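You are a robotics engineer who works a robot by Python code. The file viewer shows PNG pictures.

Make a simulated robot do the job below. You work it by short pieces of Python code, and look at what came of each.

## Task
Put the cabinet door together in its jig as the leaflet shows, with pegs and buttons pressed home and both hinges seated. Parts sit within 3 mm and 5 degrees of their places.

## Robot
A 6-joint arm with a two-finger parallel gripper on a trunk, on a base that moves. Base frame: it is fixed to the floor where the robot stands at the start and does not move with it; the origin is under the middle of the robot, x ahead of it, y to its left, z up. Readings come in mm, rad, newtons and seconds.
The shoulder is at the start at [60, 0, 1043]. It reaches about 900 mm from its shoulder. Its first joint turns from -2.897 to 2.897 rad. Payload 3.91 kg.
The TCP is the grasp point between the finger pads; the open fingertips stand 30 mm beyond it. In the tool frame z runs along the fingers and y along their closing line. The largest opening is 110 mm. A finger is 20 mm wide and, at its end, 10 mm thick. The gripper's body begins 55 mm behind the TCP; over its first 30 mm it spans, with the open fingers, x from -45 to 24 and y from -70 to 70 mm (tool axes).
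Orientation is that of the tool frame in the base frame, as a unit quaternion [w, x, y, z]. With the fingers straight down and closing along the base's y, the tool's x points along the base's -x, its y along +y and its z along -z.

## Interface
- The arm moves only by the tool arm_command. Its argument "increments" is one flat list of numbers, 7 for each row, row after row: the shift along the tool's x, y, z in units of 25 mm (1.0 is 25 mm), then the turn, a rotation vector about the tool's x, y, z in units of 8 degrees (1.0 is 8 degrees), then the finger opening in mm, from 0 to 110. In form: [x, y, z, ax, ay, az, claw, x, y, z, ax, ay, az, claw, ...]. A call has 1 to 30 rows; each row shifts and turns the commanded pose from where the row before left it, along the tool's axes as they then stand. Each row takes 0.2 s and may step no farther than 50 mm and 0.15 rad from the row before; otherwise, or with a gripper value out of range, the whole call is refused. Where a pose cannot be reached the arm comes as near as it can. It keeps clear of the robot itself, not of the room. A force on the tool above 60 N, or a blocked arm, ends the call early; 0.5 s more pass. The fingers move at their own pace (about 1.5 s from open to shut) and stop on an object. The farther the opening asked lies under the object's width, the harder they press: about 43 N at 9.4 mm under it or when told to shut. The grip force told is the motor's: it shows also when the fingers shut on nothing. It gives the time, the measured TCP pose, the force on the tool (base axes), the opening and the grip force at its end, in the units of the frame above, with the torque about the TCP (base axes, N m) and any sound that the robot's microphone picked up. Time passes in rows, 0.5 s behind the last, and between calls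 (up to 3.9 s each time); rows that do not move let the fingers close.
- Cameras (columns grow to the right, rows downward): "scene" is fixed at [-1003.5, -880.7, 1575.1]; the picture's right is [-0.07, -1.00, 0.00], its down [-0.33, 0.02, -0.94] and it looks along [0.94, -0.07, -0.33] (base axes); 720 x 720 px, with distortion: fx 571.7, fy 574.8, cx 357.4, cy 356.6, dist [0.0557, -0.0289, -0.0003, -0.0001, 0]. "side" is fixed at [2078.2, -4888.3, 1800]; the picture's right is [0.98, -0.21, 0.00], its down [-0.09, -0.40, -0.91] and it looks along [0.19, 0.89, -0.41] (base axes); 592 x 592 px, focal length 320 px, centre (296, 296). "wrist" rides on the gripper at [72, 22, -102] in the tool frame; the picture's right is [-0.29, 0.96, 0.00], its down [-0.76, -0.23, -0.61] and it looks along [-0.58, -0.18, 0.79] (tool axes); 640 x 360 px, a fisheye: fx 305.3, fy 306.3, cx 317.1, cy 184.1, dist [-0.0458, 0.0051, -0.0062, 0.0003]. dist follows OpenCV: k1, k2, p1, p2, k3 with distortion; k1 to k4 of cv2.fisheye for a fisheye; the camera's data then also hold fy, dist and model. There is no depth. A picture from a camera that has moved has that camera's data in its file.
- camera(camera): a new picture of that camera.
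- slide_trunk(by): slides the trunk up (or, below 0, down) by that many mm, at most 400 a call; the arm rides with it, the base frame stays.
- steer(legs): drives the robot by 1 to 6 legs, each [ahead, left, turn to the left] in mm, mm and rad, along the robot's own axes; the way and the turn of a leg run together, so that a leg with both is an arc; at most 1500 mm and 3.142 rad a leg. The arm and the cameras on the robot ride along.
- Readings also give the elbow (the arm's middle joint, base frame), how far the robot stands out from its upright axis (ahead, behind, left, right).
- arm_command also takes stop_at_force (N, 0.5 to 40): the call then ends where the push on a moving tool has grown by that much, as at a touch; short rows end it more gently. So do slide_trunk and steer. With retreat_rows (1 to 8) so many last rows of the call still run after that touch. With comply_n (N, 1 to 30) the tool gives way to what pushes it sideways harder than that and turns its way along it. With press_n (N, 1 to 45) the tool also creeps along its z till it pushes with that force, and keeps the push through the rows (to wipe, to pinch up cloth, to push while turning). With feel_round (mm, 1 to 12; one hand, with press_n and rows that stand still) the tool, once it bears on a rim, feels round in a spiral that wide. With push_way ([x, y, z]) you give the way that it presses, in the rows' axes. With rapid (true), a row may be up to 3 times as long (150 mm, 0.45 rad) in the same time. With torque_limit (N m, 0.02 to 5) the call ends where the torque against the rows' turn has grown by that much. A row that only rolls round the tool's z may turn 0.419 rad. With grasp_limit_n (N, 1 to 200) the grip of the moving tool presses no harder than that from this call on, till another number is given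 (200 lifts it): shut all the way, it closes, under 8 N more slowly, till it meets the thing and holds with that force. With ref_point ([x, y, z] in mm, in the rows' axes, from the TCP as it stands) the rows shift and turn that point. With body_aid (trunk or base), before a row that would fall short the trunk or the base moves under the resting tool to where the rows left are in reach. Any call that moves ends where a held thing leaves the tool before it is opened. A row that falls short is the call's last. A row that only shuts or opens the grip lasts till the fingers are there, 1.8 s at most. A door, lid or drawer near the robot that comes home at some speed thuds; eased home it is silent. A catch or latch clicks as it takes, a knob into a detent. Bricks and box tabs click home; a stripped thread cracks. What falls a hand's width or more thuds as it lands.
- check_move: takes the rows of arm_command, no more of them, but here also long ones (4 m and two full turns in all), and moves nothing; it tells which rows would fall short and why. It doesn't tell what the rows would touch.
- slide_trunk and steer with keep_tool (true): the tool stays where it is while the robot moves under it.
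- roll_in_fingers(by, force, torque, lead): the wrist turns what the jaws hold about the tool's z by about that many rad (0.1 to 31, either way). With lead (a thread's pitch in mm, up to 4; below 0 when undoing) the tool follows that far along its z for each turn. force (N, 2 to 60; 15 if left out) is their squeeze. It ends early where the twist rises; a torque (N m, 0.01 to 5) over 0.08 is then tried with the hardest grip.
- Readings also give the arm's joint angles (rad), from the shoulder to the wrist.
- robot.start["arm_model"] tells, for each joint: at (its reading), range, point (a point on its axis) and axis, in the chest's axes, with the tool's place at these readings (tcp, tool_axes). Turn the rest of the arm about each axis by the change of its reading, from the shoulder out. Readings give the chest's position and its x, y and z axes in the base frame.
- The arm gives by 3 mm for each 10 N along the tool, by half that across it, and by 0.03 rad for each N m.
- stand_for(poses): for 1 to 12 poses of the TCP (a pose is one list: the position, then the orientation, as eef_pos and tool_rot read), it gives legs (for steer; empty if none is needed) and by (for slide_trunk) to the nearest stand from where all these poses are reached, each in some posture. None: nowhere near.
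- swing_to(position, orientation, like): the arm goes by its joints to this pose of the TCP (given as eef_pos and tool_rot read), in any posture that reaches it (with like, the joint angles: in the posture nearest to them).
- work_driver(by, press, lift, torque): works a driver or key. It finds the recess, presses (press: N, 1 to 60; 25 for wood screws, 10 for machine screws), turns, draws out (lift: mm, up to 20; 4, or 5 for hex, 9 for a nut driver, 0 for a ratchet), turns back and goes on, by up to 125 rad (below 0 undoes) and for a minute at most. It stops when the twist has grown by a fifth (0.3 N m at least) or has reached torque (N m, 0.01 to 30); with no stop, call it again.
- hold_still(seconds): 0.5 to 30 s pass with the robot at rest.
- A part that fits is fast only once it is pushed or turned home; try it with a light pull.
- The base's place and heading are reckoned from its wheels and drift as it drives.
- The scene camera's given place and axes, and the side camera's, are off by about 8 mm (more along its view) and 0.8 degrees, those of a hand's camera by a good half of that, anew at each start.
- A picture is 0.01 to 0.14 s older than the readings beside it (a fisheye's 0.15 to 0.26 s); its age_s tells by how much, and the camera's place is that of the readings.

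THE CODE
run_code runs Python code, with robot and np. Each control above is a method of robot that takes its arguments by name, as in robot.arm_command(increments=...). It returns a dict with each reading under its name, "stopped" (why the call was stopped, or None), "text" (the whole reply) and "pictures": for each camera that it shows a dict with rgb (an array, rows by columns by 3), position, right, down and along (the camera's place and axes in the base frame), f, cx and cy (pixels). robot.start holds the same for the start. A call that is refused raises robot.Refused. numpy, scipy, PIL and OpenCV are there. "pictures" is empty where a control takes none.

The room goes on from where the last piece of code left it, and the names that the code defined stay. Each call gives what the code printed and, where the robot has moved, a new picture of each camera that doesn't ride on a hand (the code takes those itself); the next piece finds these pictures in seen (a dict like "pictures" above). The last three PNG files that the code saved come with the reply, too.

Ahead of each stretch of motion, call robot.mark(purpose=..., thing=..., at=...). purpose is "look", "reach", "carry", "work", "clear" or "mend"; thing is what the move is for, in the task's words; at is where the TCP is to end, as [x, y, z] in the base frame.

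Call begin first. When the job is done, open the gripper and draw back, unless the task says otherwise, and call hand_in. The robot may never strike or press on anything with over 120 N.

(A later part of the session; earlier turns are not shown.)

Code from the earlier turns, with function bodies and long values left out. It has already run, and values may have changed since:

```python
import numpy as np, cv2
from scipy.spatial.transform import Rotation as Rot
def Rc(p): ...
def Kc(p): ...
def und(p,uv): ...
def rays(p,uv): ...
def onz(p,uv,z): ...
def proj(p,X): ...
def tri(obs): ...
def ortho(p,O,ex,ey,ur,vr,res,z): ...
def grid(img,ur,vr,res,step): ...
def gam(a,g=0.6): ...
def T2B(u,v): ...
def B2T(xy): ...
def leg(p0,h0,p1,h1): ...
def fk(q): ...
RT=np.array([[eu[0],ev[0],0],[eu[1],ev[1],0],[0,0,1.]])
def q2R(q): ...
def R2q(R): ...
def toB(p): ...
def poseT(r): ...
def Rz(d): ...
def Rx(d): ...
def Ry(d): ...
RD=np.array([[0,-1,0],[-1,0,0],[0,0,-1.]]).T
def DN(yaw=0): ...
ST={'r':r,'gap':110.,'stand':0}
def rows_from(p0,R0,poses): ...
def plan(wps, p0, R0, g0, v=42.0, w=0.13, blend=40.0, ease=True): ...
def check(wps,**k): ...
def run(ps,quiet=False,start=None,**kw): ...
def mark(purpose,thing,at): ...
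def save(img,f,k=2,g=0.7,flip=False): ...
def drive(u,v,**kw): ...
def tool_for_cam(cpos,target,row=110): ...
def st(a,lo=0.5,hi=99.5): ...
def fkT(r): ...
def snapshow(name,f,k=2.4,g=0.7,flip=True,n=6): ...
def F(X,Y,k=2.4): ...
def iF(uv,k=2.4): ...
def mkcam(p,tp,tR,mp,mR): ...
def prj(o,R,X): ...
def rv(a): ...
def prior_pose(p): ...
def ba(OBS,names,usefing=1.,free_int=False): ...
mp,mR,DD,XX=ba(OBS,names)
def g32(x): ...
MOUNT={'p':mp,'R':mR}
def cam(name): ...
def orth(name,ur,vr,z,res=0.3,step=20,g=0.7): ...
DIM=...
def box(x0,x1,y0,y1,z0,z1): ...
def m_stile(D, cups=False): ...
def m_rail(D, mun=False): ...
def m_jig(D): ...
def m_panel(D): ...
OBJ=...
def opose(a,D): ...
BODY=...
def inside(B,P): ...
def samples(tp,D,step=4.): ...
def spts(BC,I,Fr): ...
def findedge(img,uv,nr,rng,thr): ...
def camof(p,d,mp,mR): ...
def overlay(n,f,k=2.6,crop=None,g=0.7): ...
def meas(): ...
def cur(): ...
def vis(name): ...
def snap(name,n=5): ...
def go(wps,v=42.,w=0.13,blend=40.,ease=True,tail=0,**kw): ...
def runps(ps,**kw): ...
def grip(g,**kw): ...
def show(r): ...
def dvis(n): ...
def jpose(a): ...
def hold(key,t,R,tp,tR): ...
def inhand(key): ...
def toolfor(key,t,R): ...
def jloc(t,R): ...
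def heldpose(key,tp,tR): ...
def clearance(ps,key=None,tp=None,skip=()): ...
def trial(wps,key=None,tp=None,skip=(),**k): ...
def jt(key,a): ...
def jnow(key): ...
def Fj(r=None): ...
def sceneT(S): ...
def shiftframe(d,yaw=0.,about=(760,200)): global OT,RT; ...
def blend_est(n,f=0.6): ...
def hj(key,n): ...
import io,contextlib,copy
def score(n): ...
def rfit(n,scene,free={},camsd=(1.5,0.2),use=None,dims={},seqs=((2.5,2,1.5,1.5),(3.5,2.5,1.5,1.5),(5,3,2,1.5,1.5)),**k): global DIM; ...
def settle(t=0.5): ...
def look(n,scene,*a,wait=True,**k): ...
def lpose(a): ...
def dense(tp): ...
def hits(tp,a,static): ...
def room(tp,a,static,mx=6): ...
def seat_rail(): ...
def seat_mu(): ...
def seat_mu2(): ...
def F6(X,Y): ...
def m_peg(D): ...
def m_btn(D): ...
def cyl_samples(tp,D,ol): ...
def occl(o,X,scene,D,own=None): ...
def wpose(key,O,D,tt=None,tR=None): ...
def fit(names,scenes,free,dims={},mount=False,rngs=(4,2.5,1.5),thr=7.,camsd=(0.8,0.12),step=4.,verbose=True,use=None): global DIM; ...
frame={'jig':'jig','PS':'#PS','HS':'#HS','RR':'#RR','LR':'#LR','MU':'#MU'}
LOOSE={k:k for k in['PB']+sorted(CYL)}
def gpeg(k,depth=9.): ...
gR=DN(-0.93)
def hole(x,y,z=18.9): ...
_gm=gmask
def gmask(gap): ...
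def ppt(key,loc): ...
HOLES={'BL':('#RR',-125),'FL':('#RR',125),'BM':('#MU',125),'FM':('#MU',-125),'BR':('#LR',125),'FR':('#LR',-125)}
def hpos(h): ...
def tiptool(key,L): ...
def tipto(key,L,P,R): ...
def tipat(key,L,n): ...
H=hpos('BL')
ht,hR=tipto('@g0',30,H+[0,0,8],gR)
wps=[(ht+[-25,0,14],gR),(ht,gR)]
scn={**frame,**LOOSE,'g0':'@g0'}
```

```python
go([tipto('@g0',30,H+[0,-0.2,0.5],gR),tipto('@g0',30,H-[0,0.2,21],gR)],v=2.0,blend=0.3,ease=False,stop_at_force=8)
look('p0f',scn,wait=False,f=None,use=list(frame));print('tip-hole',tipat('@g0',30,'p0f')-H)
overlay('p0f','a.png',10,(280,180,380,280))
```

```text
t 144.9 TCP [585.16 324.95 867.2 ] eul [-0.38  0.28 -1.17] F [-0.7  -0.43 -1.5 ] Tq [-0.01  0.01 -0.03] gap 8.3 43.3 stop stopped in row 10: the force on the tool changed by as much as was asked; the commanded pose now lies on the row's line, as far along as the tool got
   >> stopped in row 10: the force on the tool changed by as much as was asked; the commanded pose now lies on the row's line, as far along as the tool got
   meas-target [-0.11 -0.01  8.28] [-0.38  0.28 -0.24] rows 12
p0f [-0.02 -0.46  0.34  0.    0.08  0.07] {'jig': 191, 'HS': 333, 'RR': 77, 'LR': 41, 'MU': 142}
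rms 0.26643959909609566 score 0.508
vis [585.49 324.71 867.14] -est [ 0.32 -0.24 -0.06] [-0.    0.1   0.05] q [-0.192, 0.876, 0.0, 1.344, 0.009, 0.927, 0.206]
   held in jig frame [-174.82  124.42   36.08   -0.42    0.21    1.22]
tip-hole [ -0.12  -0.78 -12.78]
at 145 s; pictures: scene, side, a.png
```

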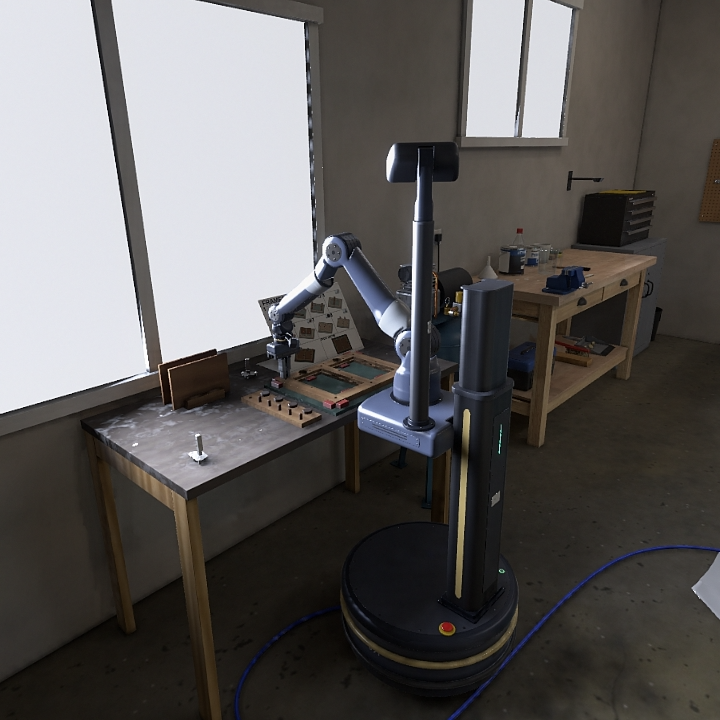

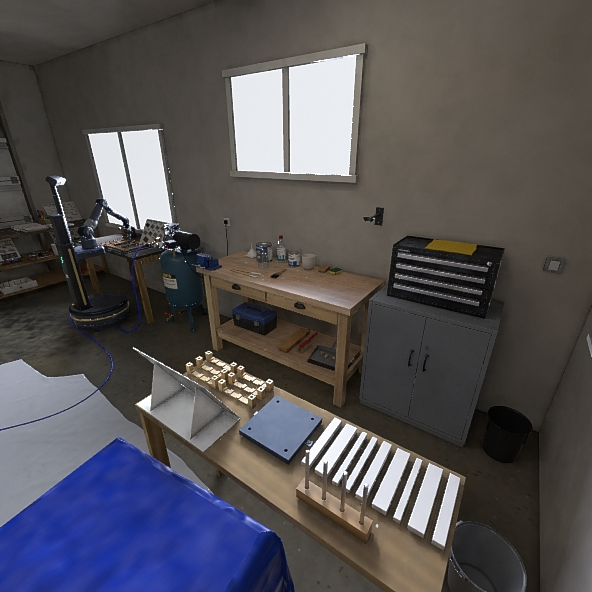

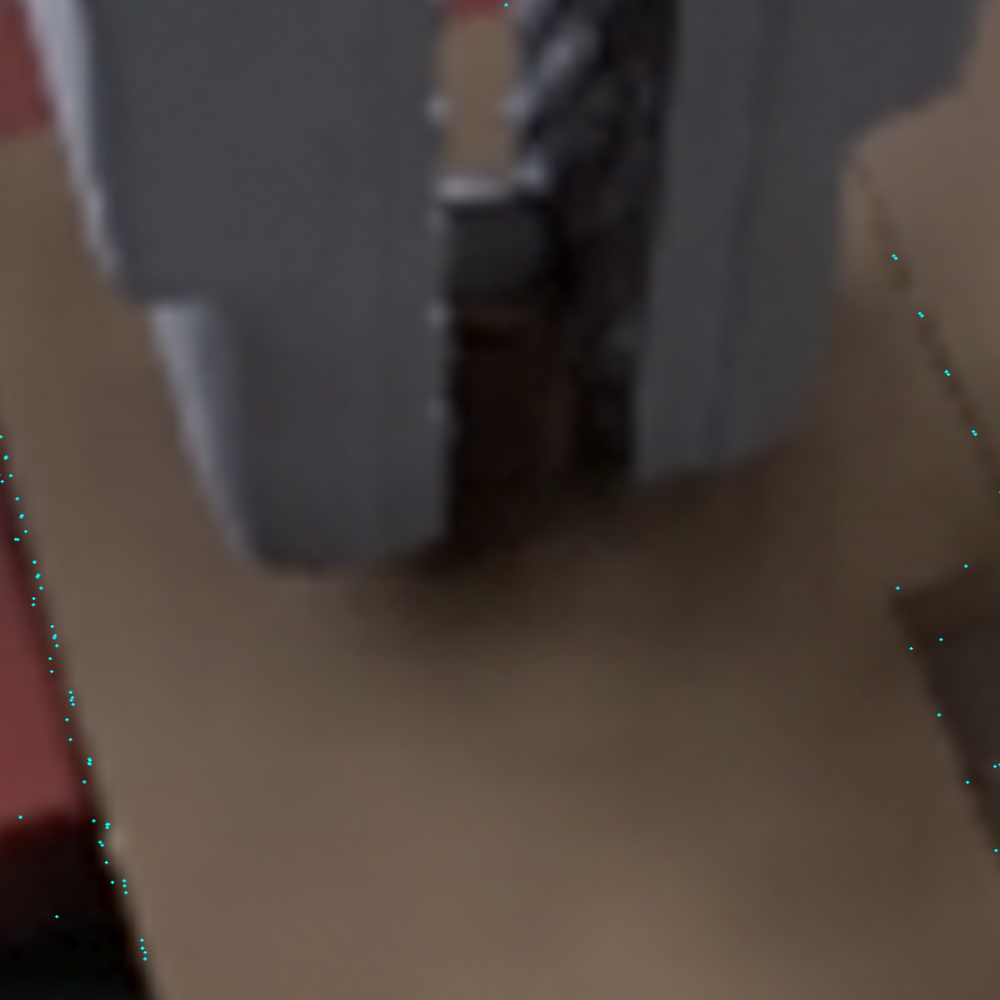

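```python
def press(n,rows=8,**kw):
    p,R=cur();return runps([(p,R,ST['gap'])]*rows,press_n=n,**kw)
press(35)
look('p0g',scn,wait=False,f=None,use=list(frame));print('tip-hole',tipat('@g0',30,'p0g')-H)
overlay('p0g','a.png',10,(280,180,380,280))
```

```text
t 146.7 TCP [584.73 325.93 860.5 ] eul [-0.26 -0.02 -1.17] F [-0.64 -5.66 35.  ] Tq [-0.32 -0.15 -0.01] gap 8.3 42.9 stop None
   >> mean force: [-3.0, -2.64, 24.44]
   >> heard: snap
   meas-target [-0.76  1.22 -6.64] [ 0.13 -0.4  -0.05] rows 8
p0g [ 0.54 -0.39  1.55  0.01  0.13  0.06] {'jig': 191, 'HS': 338, 'RR': 84, 'LR': 43, 'MU': 143}
rms 0.2746899050393153 score 0.532
vis [585.31 324.74 861.43] -est [ 0.58 -1.2   0.93] [0.08 0.17 0.06] q [-0.194, 0.894, 0.0, 1.337, 0.003, 0.916, 0.211]
   held in jig frame [-174.92  124.52   30.37   -0.21   -0.02    1.23]
tip-hole [ -0.09  -0.57 -18.49]
at 147 s; pictures: scene, side, a.png
```

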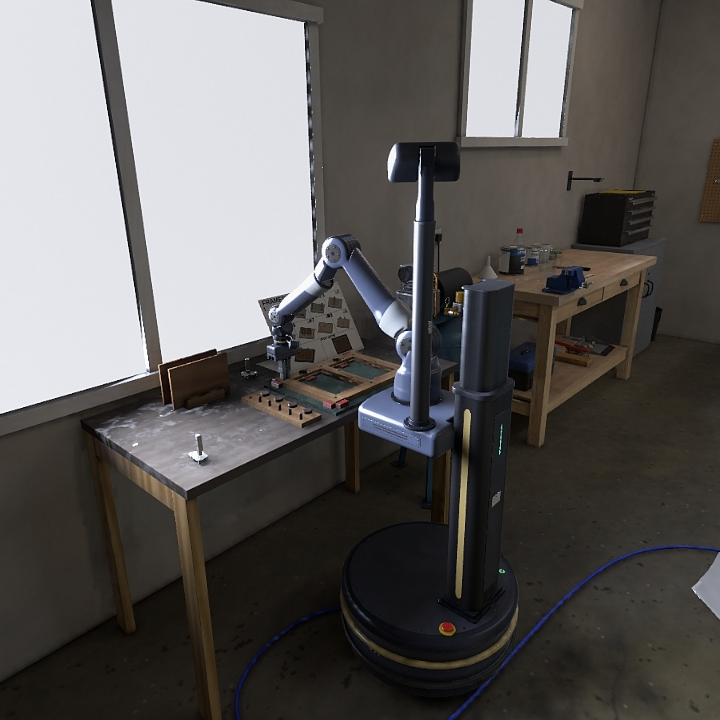

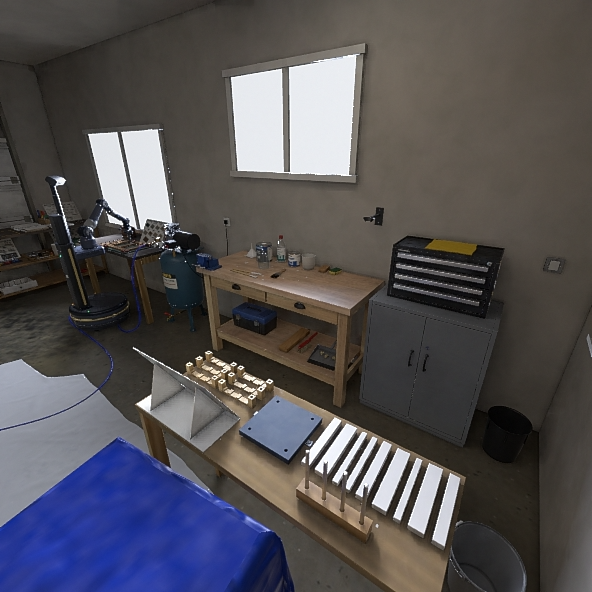

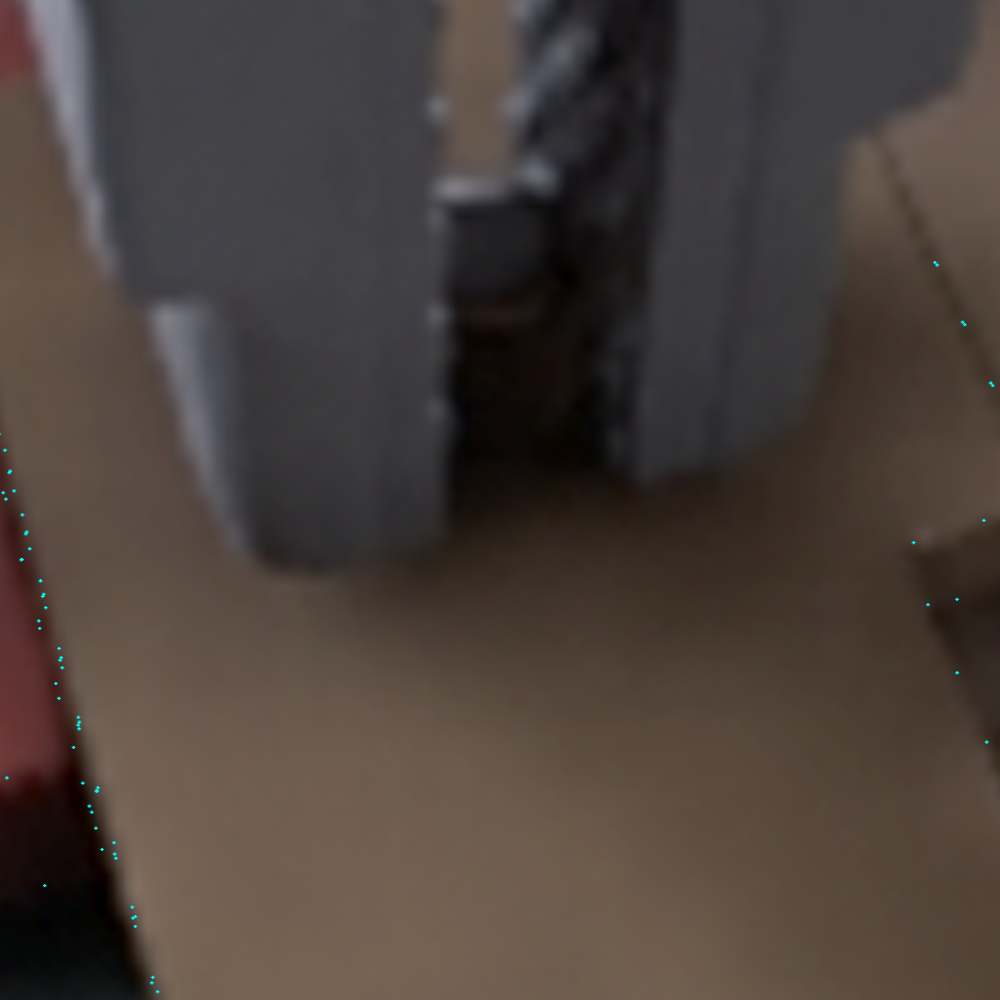

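```python
p0,R0=cur()
runps([(p0+[0,0.5,4],R0,0)])
```

```text
t 147.2 TCP [584.73 325.93 860.5 ] eul [-0.15 -0.06 -1.17] F [-0.44 -5.17 25.8 ] Tq [-0.21 -0.16  0.02] gap 8.3 42.6 stop None
   meas-target [-0.58  0.7  -4.93] [ 0.02 -0.21 -0.06] rows 1
at 147 s; pictures: scene, side
```

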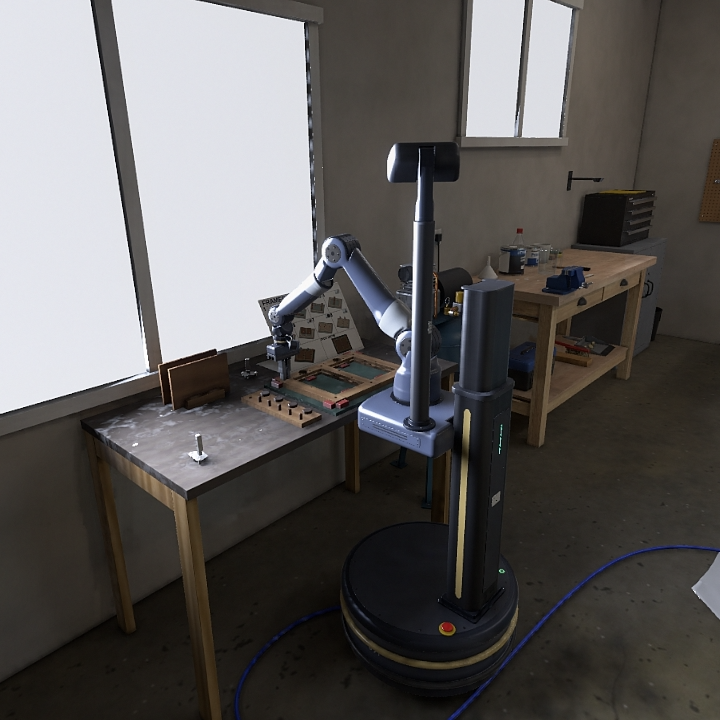

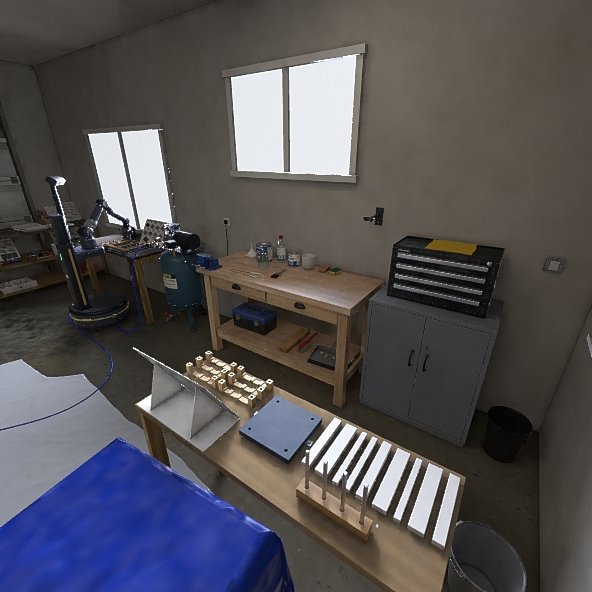

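```python
def unload(k=0.3,lat=0.12):
    Fw=RT.T@np.array(ST['r']['ft_force']);p,R=cur()
    d=np.array([Fw[0]*lat,Fw[1]*lat,Fw[2]*k])
    runps([(p+d/2,R,ST['gap']),(p+d,R,ST['gap'])]);return RT.T@np.array(ST['r']['ft_force'])
Fw=unload()
if Fw[2]>7: Fw=unload()
ST['est']=vis('p0g');p0,R0=cur()
mark('clear','a peg',p0+[0,0,40]);grip(30)
gp=gpeg('g1');mark('reach','a peg',gp)
go([(p0+[0,0,42],gR,30),(gp+[25,8,48],gR,30),(gp+[0,0,17],gR,30)])
OBJ['#g0']=[-174.9,124.6,30.3,0,0,0];DONE={'g0':'#g0'}
look('p1a',{**frame,**LOOSE,**DONE},{'g1':(0.5,0.5,0.3,0,0,0),'#g0':(0.3,0.3,3,0,0,0)})
```

```text
t 147.8 TCP [584.73 325.93 860.5 ] eul [-0.36  0.02 -1.17] F [-2.57 -3.78  8.6 ] Tq [-0.02 -0.08 -0.04] gap 8.3 43.0 stop None
   meas-target [ -0.53   1.32 -12.67] [-0.19 -0.12 -0.06] rows 2
t 148.4 TCP [584.73 325.93 860.5 ] eul [-0.36  0.02 -1.17] F [-0.42 -0.57  2.1 ] Tq [-0.03 -0.01 -0.01] gap 8.3 42.9 stop None
   meas-target [ -0.22   1.77 -15.25] [-0.19 -0.12 -0.06] rows 2
t 149.2 TCP [585.65 325.73 859.9 ] eul [-0.15 -0.06 -1.17] F [-2.05 -0.38  3.5 ] Tq [ 0.06 -0.05  0.02] gap 30.1 0.0 stop None
   >> mean force: [-1.13, 0.53, 3.4]
   meas-target [ 0.34  1.   -1.53] [ 0.02 -0.21 -0.06] rows 1
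t 151.1 TCP [421.61 267.65 868.4 ] eul [-0.11  0.04 -0.66] F [-0.07 -0.5   0.  ] Tq [-0.01  0.02 -0.02] gap 30.4 0.2 stop None
   meas-target [-1.17  0.12 -2.84] [-0.11  0.04  0.27] rows 7
g1 [422.93 267.65  34.86   0.     0.     0.  ] sd [0.16 0.28 0.29 0.   0.   0.  ]
#g0 [-174.94  124.66   30.3     0.      0.      0.  ] sd [0.28 0.27 3.   0.   0.   0.  ]
p1a [-0.61 -0.17  1.26 -0.13 -0.03 -0.04] {'jig': 200, 'HS': 230, 'RR': 131, 'MU': 124, 'PB': 45, 'g1': 31, 'g2': 28, 'k0': 11, 'k1': 65, 'k2': 15, 'g0': 5}
rms 0.22723718503636164 score 0.528
vis [421.19 267.86 869.9 ] -est [-1.59  0.33 -1.34] [-0.38  0.01  0.21] q [-0.534, 0.88, 0.0, 1.325, 0.003, 0.941, 0.541]
at 152 s; pictures: scene, side, a.png
```

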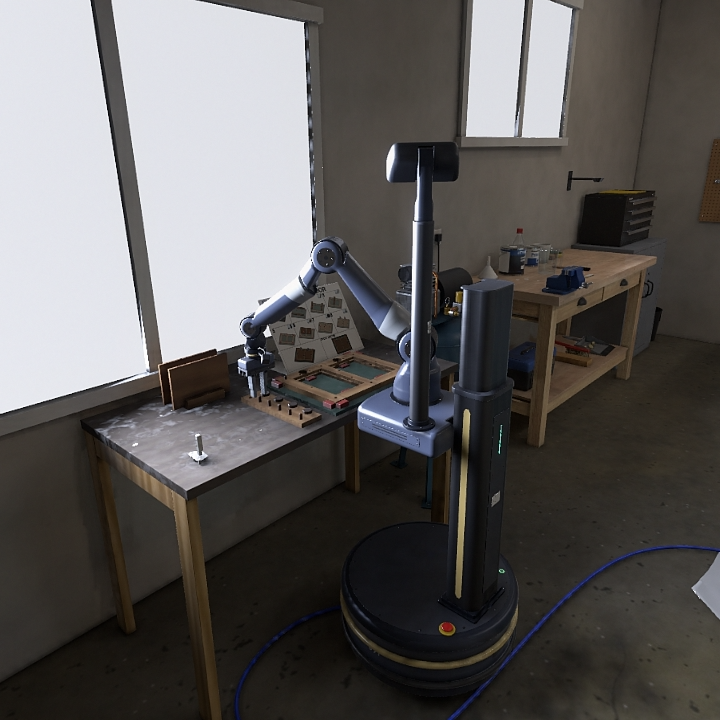

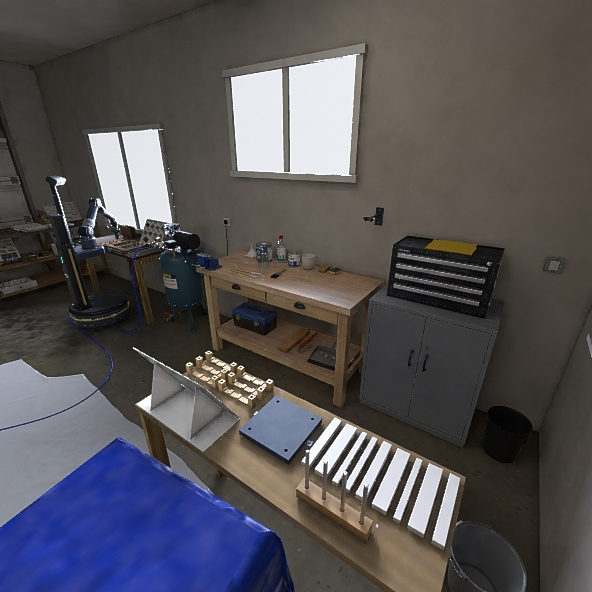

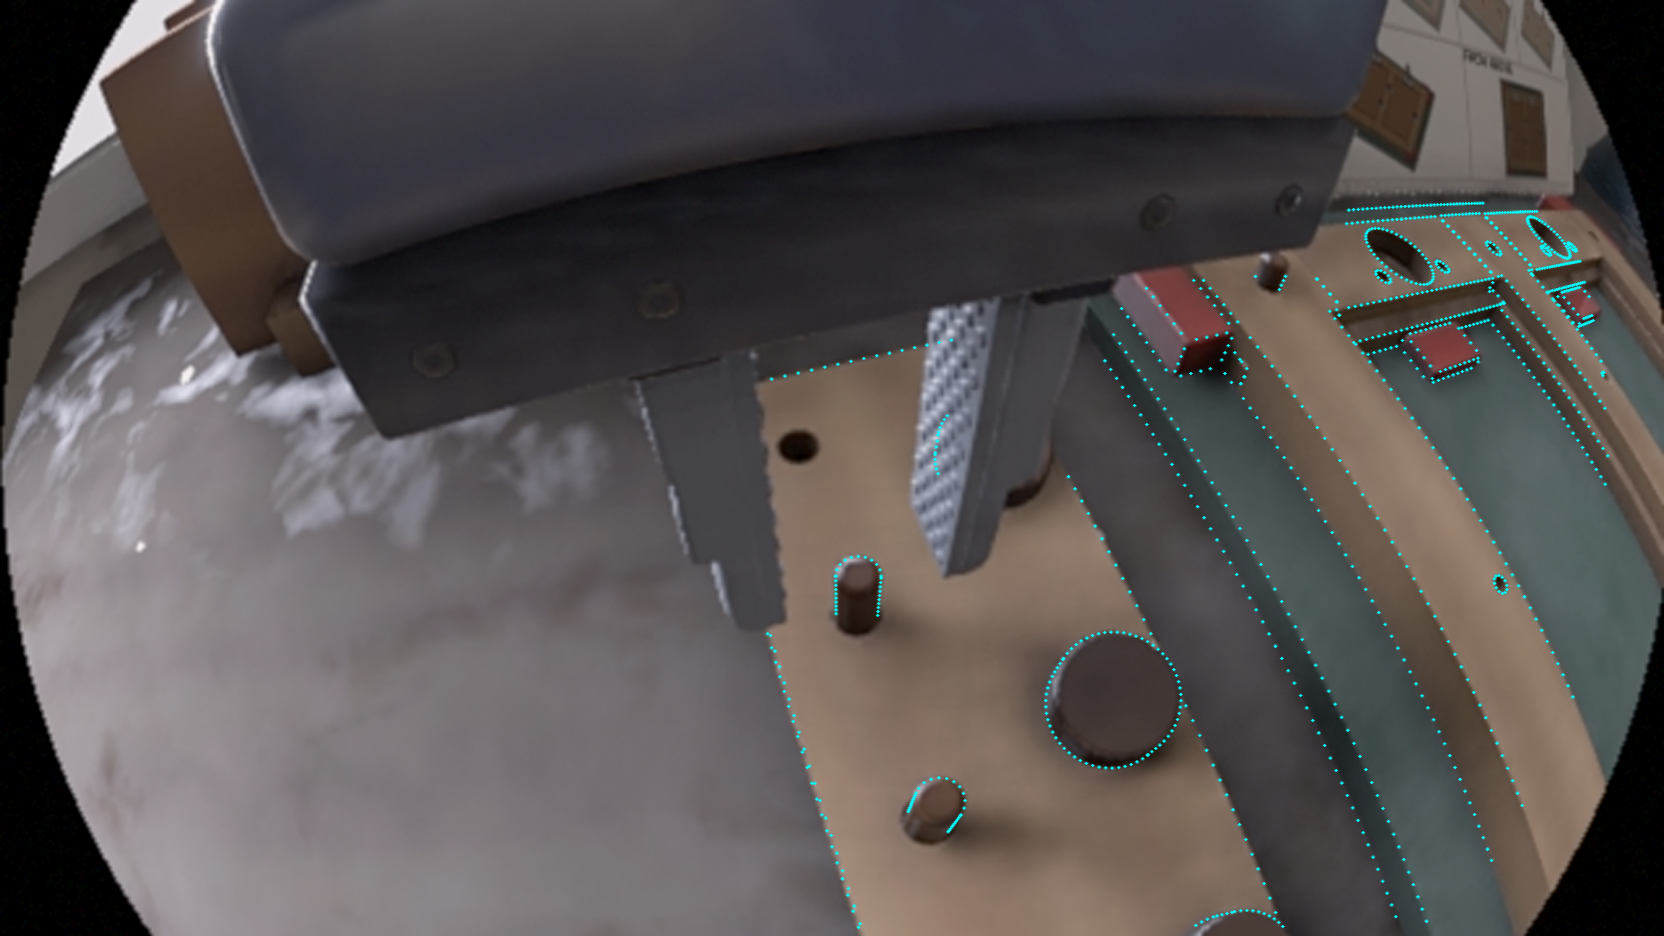

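```python
gmask_t=gmask
def gmask(gap): return gmask_t(gap) if gap<20 else _gm(gap)
DIM['hr']=5.0
def unload(k=0.41,lat=0.12):
    Fw=RT.T@np.array(ST['r']['ft_force']);p,R=cur()
    d=np.array([Fw[0]*lat,Fw[1]*lat,Fw[2]*k])
    runps([(p+d*f,R,ST['gap']) for f in(0.45,0.8,1.)]);return RT.T@np.array(ST['r']['ft_force'])
@contextlib.contextmanager
def quiet():
    b=io.StringIO()
    with contextlib.redirect_stdout(b): yield b
def qlook(n,scene,*a,**k):
    with quiet() as b: look(n,scene,*a,**k)
    L=b.getvalue().split('\n');print('  ',n,[l for l in L if 'score' in l][0],[l for l in L if l.startswith('vis')][0].split(' q ')[0],DD[n])
def insert(key,L,H,R,scn,nm,depth,minin,thing,tries=3,fstop=7):
    mark('work',thing,tipto(key,L,H-[0,0,depth],R)[0])
    for i in range(tries):
        go([tipto(key,L,H+[0,0,1.8 if i==0 else 0.6],R),tipto(key,L,H-[0,0,depth+2],R)],v=3 if i==0 else 2,blend=1 if i==0 else 0.3,ease=False,stop_at_force=fstop)
        n=nm+'i%d'%i;qlook(n,scn,wait=False,f=None,use=[k for k,v in scn.items() if v[0]!='@']);d=tipat(key,L,n)-H;print('   tip-hole',d)
        if d[2]<-minin: return n
    return None
def do_peg(k,h,prev):
    blend_est(prev,0.6);gp=gpeg(k,8.3)-[0.4,0,0]
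    go([(gp,gR,30)],v=8);grip(0)
    sc={**frame,**LOOSE,**DONE};qlook(k+'b',sc,wait=False,use=[x for x in sc if x!=k],f=None)
    key='@'+k;t,R=opose(OBJ[k],DIM);hold(key,t,R,*vis(k+'b'));OBJ[key][1]=-0.5;print('in hand',np.array(OBJ[key]));LOOSE.pop(k)
    if not 7<ST['r']['finger_gap']<10: return False
    p0,R0=cur();H=hpos(h);ht,hR=tipto(key,30,H+[0,0,7],gR)
    mark('carry','a peg',ht)
    dirn=(p0-ht)*[1,1,0];dirn/=np.linalg.norm(dirn)
    go([(p0+[0,0,58],gR),(ht+dirn*25+[0,0,24],gR),(ht,gR)],blend=25)
    scn={**frame,**LOOSE,**DONE,k:key}
    qlook(k+'d',scn,{key:(0.25,0.1,0.1,0,0,0)},f='b.png');print('   tip-hole',tipat(key,30,k+'d')-H,np.array(OBJ[key]))
    blend_est(k+'d',0.55)
    n=insert(key,30,H-[0,0.3,0],gR,scn,k,19,5,'a peg')
    if n is None: return False
    r=press(33,7);snapd='snap' in r['text']
    qlook(k+'g',scn,wait=False,f=None,use=list(frame));d=tipat(key,30,k+'g')-H;print('   home?',d,snapd)
    if not snapd or d[2]>-17.5: return False
    Fw=unload()
    if Fw[2]>6: unload()
    a=jloc(*heldpose(key,*vis(k+'g')));OBJ['#'+k]=[a[0],a[1],a[2],0,0,0];DONE[k]='#'+k
    ST['est']=vis(k+'g');p0,R0=cur();mark('clear','a peg',p0+[0,0,40]);grip(30);return True
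def to_peg(k):
    p0,R0=cur();gp=gpeg(k,8.3);mark('reach','a peg',gp);dirn=(p0-gp)*[1,1,0];dirn/=np.linalg.norm(dirn)
    go([(p0+[0,0,45],gR,30),(gp+dirn*25+[0,0,48],gR,30),(gp+[0,0,17],gR,30)],blend=25)
    qlook(k+'a',{**frame,**LOOSE,**DONE},{k:(0.7,0.7,0.2,0,0,0)},f='c.png');print(np.array(OBJ[k]));return k+'a'
ok=do_peg('g1','BM','p1a');print(ok)
```

```text
t 152.7 TCP [422.6  268.09 852.4 ] eul [ 0.21 -0.08 -1.02] F [ 0.71 -0.13  0.  ] Tq [ 0.01 -0.02  0.01] gap 30.4 0.1 stop None
   meas-target [ 0.07  0.43 -2.56] [ 0.21 -0.09 -0.09] rows 3
t 153.4 TCP [422.17 267.94 852.7 ] eul [ 0.06 -0.15 -1.02] F [ 0.36 -0.49  0.1 ] Tq [ 0.01 -0.02  0.02] gap 8.2 43.0 stop None
   >> mean force: [0.11, 0.01, -0.04]
   meas-target [-0.35  0.29 -2.26] [ 0.06 -0.15 -0.09] rows 1
   g1b rms 0.23197615263386523 score 0.513 vis [422.14 268.76 853.73] -est [-0.39  1.1  -1.23] [-0.1  -0.21 -0.07] [ 0.13  1.05  1.41 -0.16 -0.04 -0.03]
in hand [ 1.05 -0.5  20.47  0.    0.    0.  ]
t 156.8 TCP [762.06 321.79 885.6 ] eul [ 0.38  0.34 -1.02] F [ 0.49  0.5  -0.6 ] Tq [ 0.01 -0.02  0.01] gap 8.2 43.3 stop None
   meas-target [ 1.73 -2.06 -0.98] [ 0.39  0.33 -0.09] rows 11
   g1d rms 0.2959246830147755 score 0.528 vis [760.28 321.46 886.33] -est [-0.04 -2.39 -0.25] [0.42 0.38 0.01] [0.31 0.17 0.46 0.04 0.07 0.1 ]
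   tip-hole [-0.35 -2.12  6.74] [ 1.15 -0.53 20.47  0.    0.    0.  ]
t 158.8 TCP [761.1  325.25 878.  ] eul [-0.11  0.04 -0.92] F [-1.28  0.41  2.1 ] Tq [-0.01 -0.   -0.03] gap 8.2 43.2 stop stopped in row 5: the force on the tool changed by as much as was asked; the commanded pose now lies on the row's line, as far along as the tool got
   >> stopped in row 5: the force on the tool changed by as much as was asked; the commanded pose now lies on the row's line, as far along as the tool got
   meas-target [ 0.8   1.6  19.42] [-0.11  0.04  0.01] rows 10
   g1i0 rms 0.3073116906938927 score 0.515 vis [761.54 324.07 879.24] -est [ 0.45 -1.18  1.24] [ 0.14  0.   -0.01] [ 0.65 -0.42  0.44  0.1  -0.01 -0.04]
   tip-hole [ 1.21  0.45 -0.34]
t 161.4 TCP [760.74 326.02 865.5 ] eul [-0.21  0.08 -0.92] F [ 0.99 -0.13 -2.3 ] Tq [ 0.01 -0.01  0.01] gap 8.2 43.1 stop stopped in row 10: the force on the tool changed by as much as was asked; the commanded pose now lies on the row's line, as far along as the tool got
   >> stopped in row 10: the force on the tool changed by as much as was asked; the commanded pose now lies on the row's line, as far along as the tool got
   meas-target [0.44 2.37 6.92] [-0.21  0.09  0.01] rows 12
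   g1i1 rms 0.30474806294660806 score 0.522 vis [760.41 323.64 866.39] -est [-0.33 -2.38  0.89] [ 0.2  -0.08 -0.02] [-0.03 -1.25  0.33  0.12 -0.02 -0.07]
   tip-hole [  0.1   -0.02 -13.19]
t 163.0 TCP [760.12 324.39 859.7 ] eul [-0.04 -0.11 -0.92] F [-0.02 -4.03 32.7 ] Tq [-0.27  0.03  0.01] gap 8.2 43.0 stop None
   >> mean force: [-1.15, -1.53, 22.14]
   >> heard: snap
   meas-target [-0.29  0.75 -6.69] [-0.03 -0.12  0.02] rows 7
   g1g rms 0.3378258886092037 score 0.499 vis [760.06 323.58 860.87] -est [-0.06 -0.81  1.17] [ 0.18  0.04 -0.05] [ 0.03 -0.7   0.86  0.15  0.06 -0.07]
   home? [ -0.19  -0.25 -18.72] True
t 163.9 TCP [760.12 324.39 859.8 ] eul [-0.04 -0.11 -0.92] F [0.9  1.64 0.1 ] Tq [ 0.05 -0.01  0.01] gap 8.2 43.1 stop None
   meas-target [  0.06   1.29 -14.48] [-0.18 -0.04  0.05] rows 3
t 164.7 TCP [760.04 324.88 860.2 ] eul [-0.04 -0.11 -0.92] F [ 1.27 -0.13  1.8 ] Tq [-0.01  0.02 -0.04] gap 30.4 0.0 stop None
   >> mean force: [1.11, -0.6, 1.52]
   meas-target [-0.02  1.3  -0.67] [-0.18 -0.04  0.05] rows 1
True
at 165 s; pictures: scene, side, b.png
```

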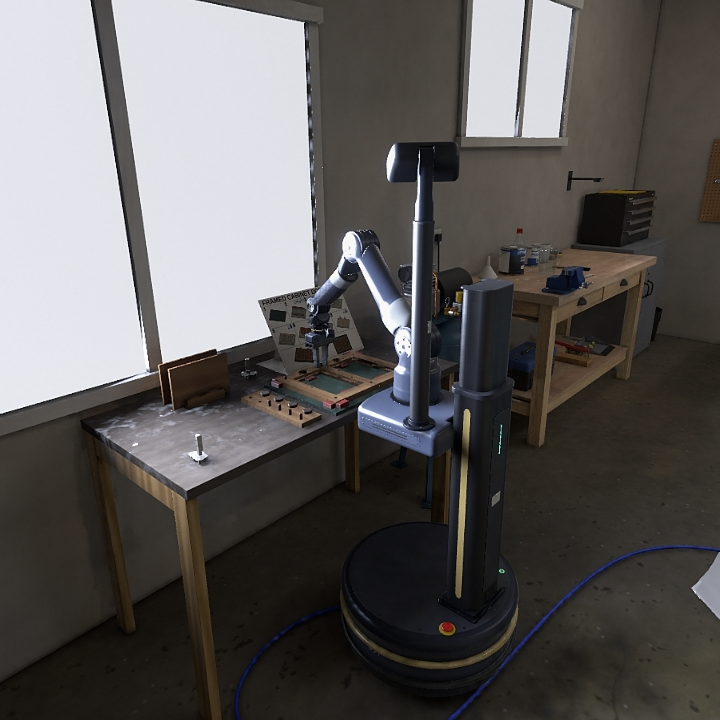

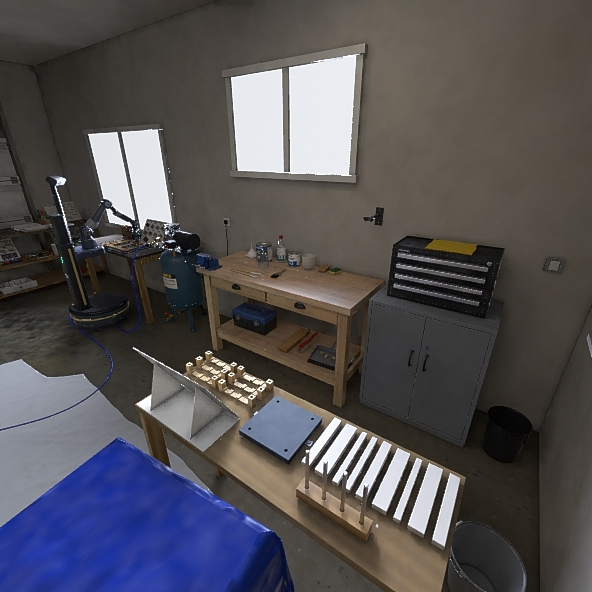

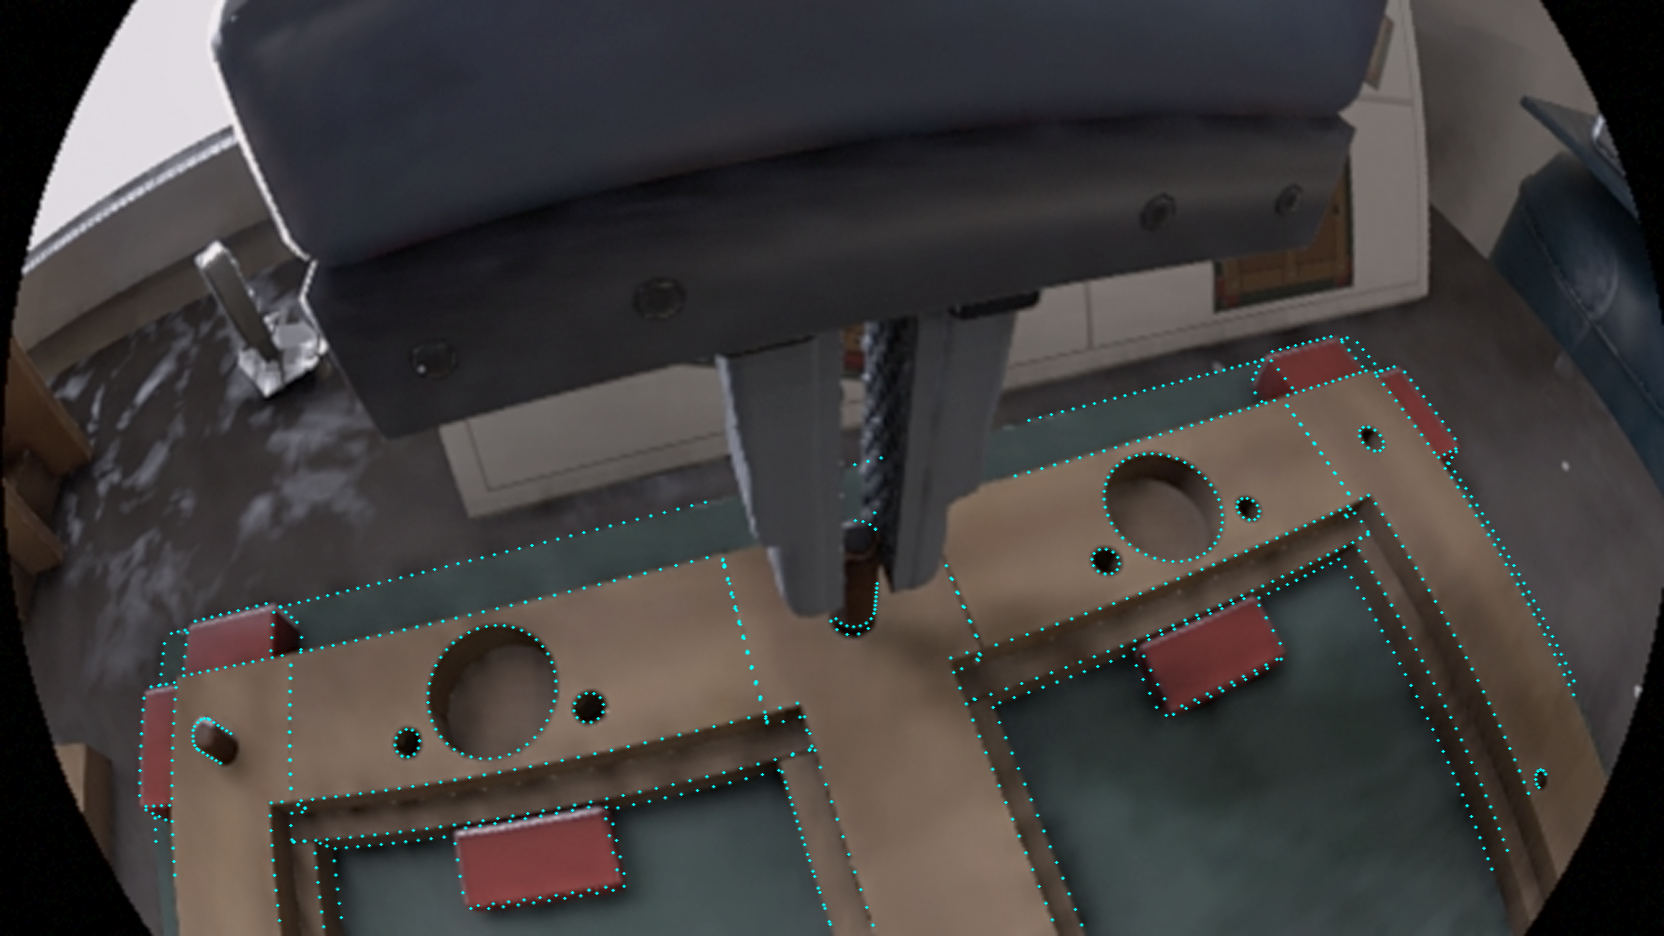

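```python
def insert(key,L,H,R,scn,nm,depth,minin,thing,tries=3,fstop=7,bias=(-0.7,0,0)):
    mark('work',thing,tipto(key,L,H-[0,0,depth],R)[0])
    for i in range(tries):
        Hb=H+(np.array(bias) if i==0 else 0)
        go([tipto(key,L,Hb+[0,0,1.8 if i==0 else 0.6],R),tipto(key,L,Hb-[0,0,depth+2],R)],v=3 if i==0 else 2,blend=1 if i==0 else 0.3,ease=False,stop_at_force=fstop)
        n=nm+'i%d'%i;qlook(n,scn,wait=False,f=None,use=[k for k,v in scn.items() if v[0]!='@']);d=tipat(key,L,n)-H;print('   tip-hole',d)
        if d[2]<-minin: return n
    return None
def show(r):
    p,R=poseT(r);e=Rot.from_matrix(R@RD.T).as_euler('xyz',degrees=True)
    print('t',r['t'],'TCP',p.round(1),'eul',e.round(1),'F',(RT.T@np.array(r['ft_force'])).round(1),'Tq',RT.T@np.array(r['wrist_torque']),'gap',r['finger_gap'],r['grasp_force'],'stop',(r['stopped'] or '')[:60])
    known=('t:','eef_pos','tool_rot','ft_force','wrist_torque','finger_gap','grasp_force','joint angles','elbow','trunk travel','robot x','stands out','chest ','joints allow','mean force')
    for l in r['text'].split('\n'):
        if l.strip() and not l.startswith(known) and 'the force on the tool changed by as much' not in l: print('   >>',l)
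n=to_peg('g2');ok=do_peg('g2','BR',n);print(ok)
for h in('FL','FM','FR'): check([(hpos(h)+[0,0,80],gR),(hpos(h)+[0,0,28],gR)])
```

```text
t 168.1 TCP [420.9 217.7 872. ] eul [-0.  -0.1 -0.9] F [-0.3 -0.  -0.3] Tq [-0.02  0.01  0.01] gap 30.5 0.1 stop 
   meas-target [-1.09  0.17 -0.08] [-0.04 -0.11  0.01] rows 11
   g2a rms 0.23531509346983548 score 0.531 vis [421.9  217.56 871.49] -est [-0.1   0.01 -0.58] [-0.12 -0.13 -0.07] [-0.42  0.73  1.   -0.07 -0.01 -0.08]
[422.11 217.61  34.98   0.     0.     0.  ]
t 169.7 TCP [421.1 216.7 854.3] eul [-0.  -0.1 -0.9] F [ 0.8  0.2 -0.2] Tq [0.   0.   0.02] gap 30.5 0.1 stop 
   meas-target [-0.58 -0.95 -0.78] [-0.04 -0.11  0.01] rows 4
t 170.5 TCP [421.6 217.3 854.5] eul [ 0.  -0.3 -0.9] F [ 0.9 -0.5  0.4] Tq [-0.01 -0.    0.  ] gap 8.6 43.2 stop 
   meas-target [-0.09 -0.31 -0.58] [ 0.02 -0.26  0.01] rows 1
   g2b rms 0.22425555701114083 score 0.491 vis [421.26 217.66 854.99] -est [-0.45  0.06 -0.09] [-0.13 -0.2  -0.08] [-0.13 -0.18  0.07 -0.09  0.02 -0.09]
in hand [-0.   -0.5  21.61  0.    0.    0.  ]
t 174.5 TCP [936.2 321.6 886. ] eul [-0.1  0.1 -0.9] F [ 0.7 -0.3  0. ] Tq [-0.01 -0.01 -0.01] gap 8.6 43.2 stop 
   meas-target [ 1.3   1.65 -1.72] [-0.06  0.15  0.01] rows 15
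   g2d rms 0.3565525821076888 score 0.536 vis [934.08 321.04 886.72] -est [-0.85  1.12 -1.  ] [ 0.    0.23 -0.04] [-0.84 -0.65  0.36  0.15  0.03 -0.08]
   tip-hole [-1.03  1.06  6.  ] [ 0.05 -0.53 21.61  0.    0.    0.  ]
t 176.5 TCP [934.2 320.1 879.8] eul [ 0.   0.1 -0.9] F [-0.1  1.2  1.5] Tq [0.06 0.01 0.02] gap 8.6 43.1 stop stopped in row 5: the force on the tool changed by as much a
   meas-target [-0.01  0.39 20.08] [0.04 0.11 0.01] rows 10
   g2i0 rms 0.35803921344678546 score 0.52 vis [934.06 319.98 880.88] -est [-0.14 -0.09  1.08] [ 0.06  0.02 -0.1 ] [ 0.29  0.07  1.46  0.1  -0.05 -0.13]
   tip-hole [-0.96  0.39  0.15]
t 179.0 TCP [934.9 319.9 866.3] eul [-0.1  0.1 -0.9] F [ 0.3  0.1 -0.5] Tq [-0.    0.01  0.01] gap 8.6 43.1 stop stopped in row 10: the force on the tool changed by as much 
   meas-target [-0.    0.26  6.58] [-0.06  0.15  0.01] rows 12
   g2i1 rms 0.3585205198280355 score 0.505 vis [935.42 319.24 868.07] -est [ 0.51 -0.7   1.77] [ 0.03 -0.01 -0.13] [ 0.21 -0.75  1.14  0.1  -0.03 -0.18]
   tip-hole [  0.38  -0.47 -12.65]
t 180.6 TCP [936.4 320.9 861. ] eul [ 0.3  0.1 -0.8] F [-3.3 -2.7 33.3] Tq [-0.24  0.1  -0.04] gap 8.6 43.2 stop 
   >> heard: snap
   meas-target [ 0.96  1.64 -7.07] [ 0.33 -0.02  0.24] rows 7
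   g2g rms 0.33242227001750907 score 0.508 vis [935.1  319.66 861.16] -est [-1.28 -1.21  0.16] [ 0.06 -0.12 -0.07] [-0.45 -0.15  0.05  0.15 -0.08 -0.07]
   home? [  0.19   0.   -19.56] True
t 181.4 TCP [936.5 320.8 861.1] eul [ 0.2  0.2 -0.8] F [1.2 2.6 3.1] Tq [ 0.01 -0.04  0.02] gap 8.6 42.9 stop 
   meas-target [  1.75   1.46 -13.71] [-0.17  0.17  0.07] rows 3
t 182.6 TCP [936.7 320.5 861.2] eul [ 0.   0.1 -0.9] F [-0.3 -0.7  0.3] Tq [ 0.01  0.02 -0.02] gap 30.4 0.2 stop 
   meas-target [1.57 0.79 0.04] [-0.32  0.11 -0.04] rows 1
True
13 every row is in reach
10 every row is in reach
9 every row is in reach
at 183 s; pictures: scene, side, c.png, b.png
```

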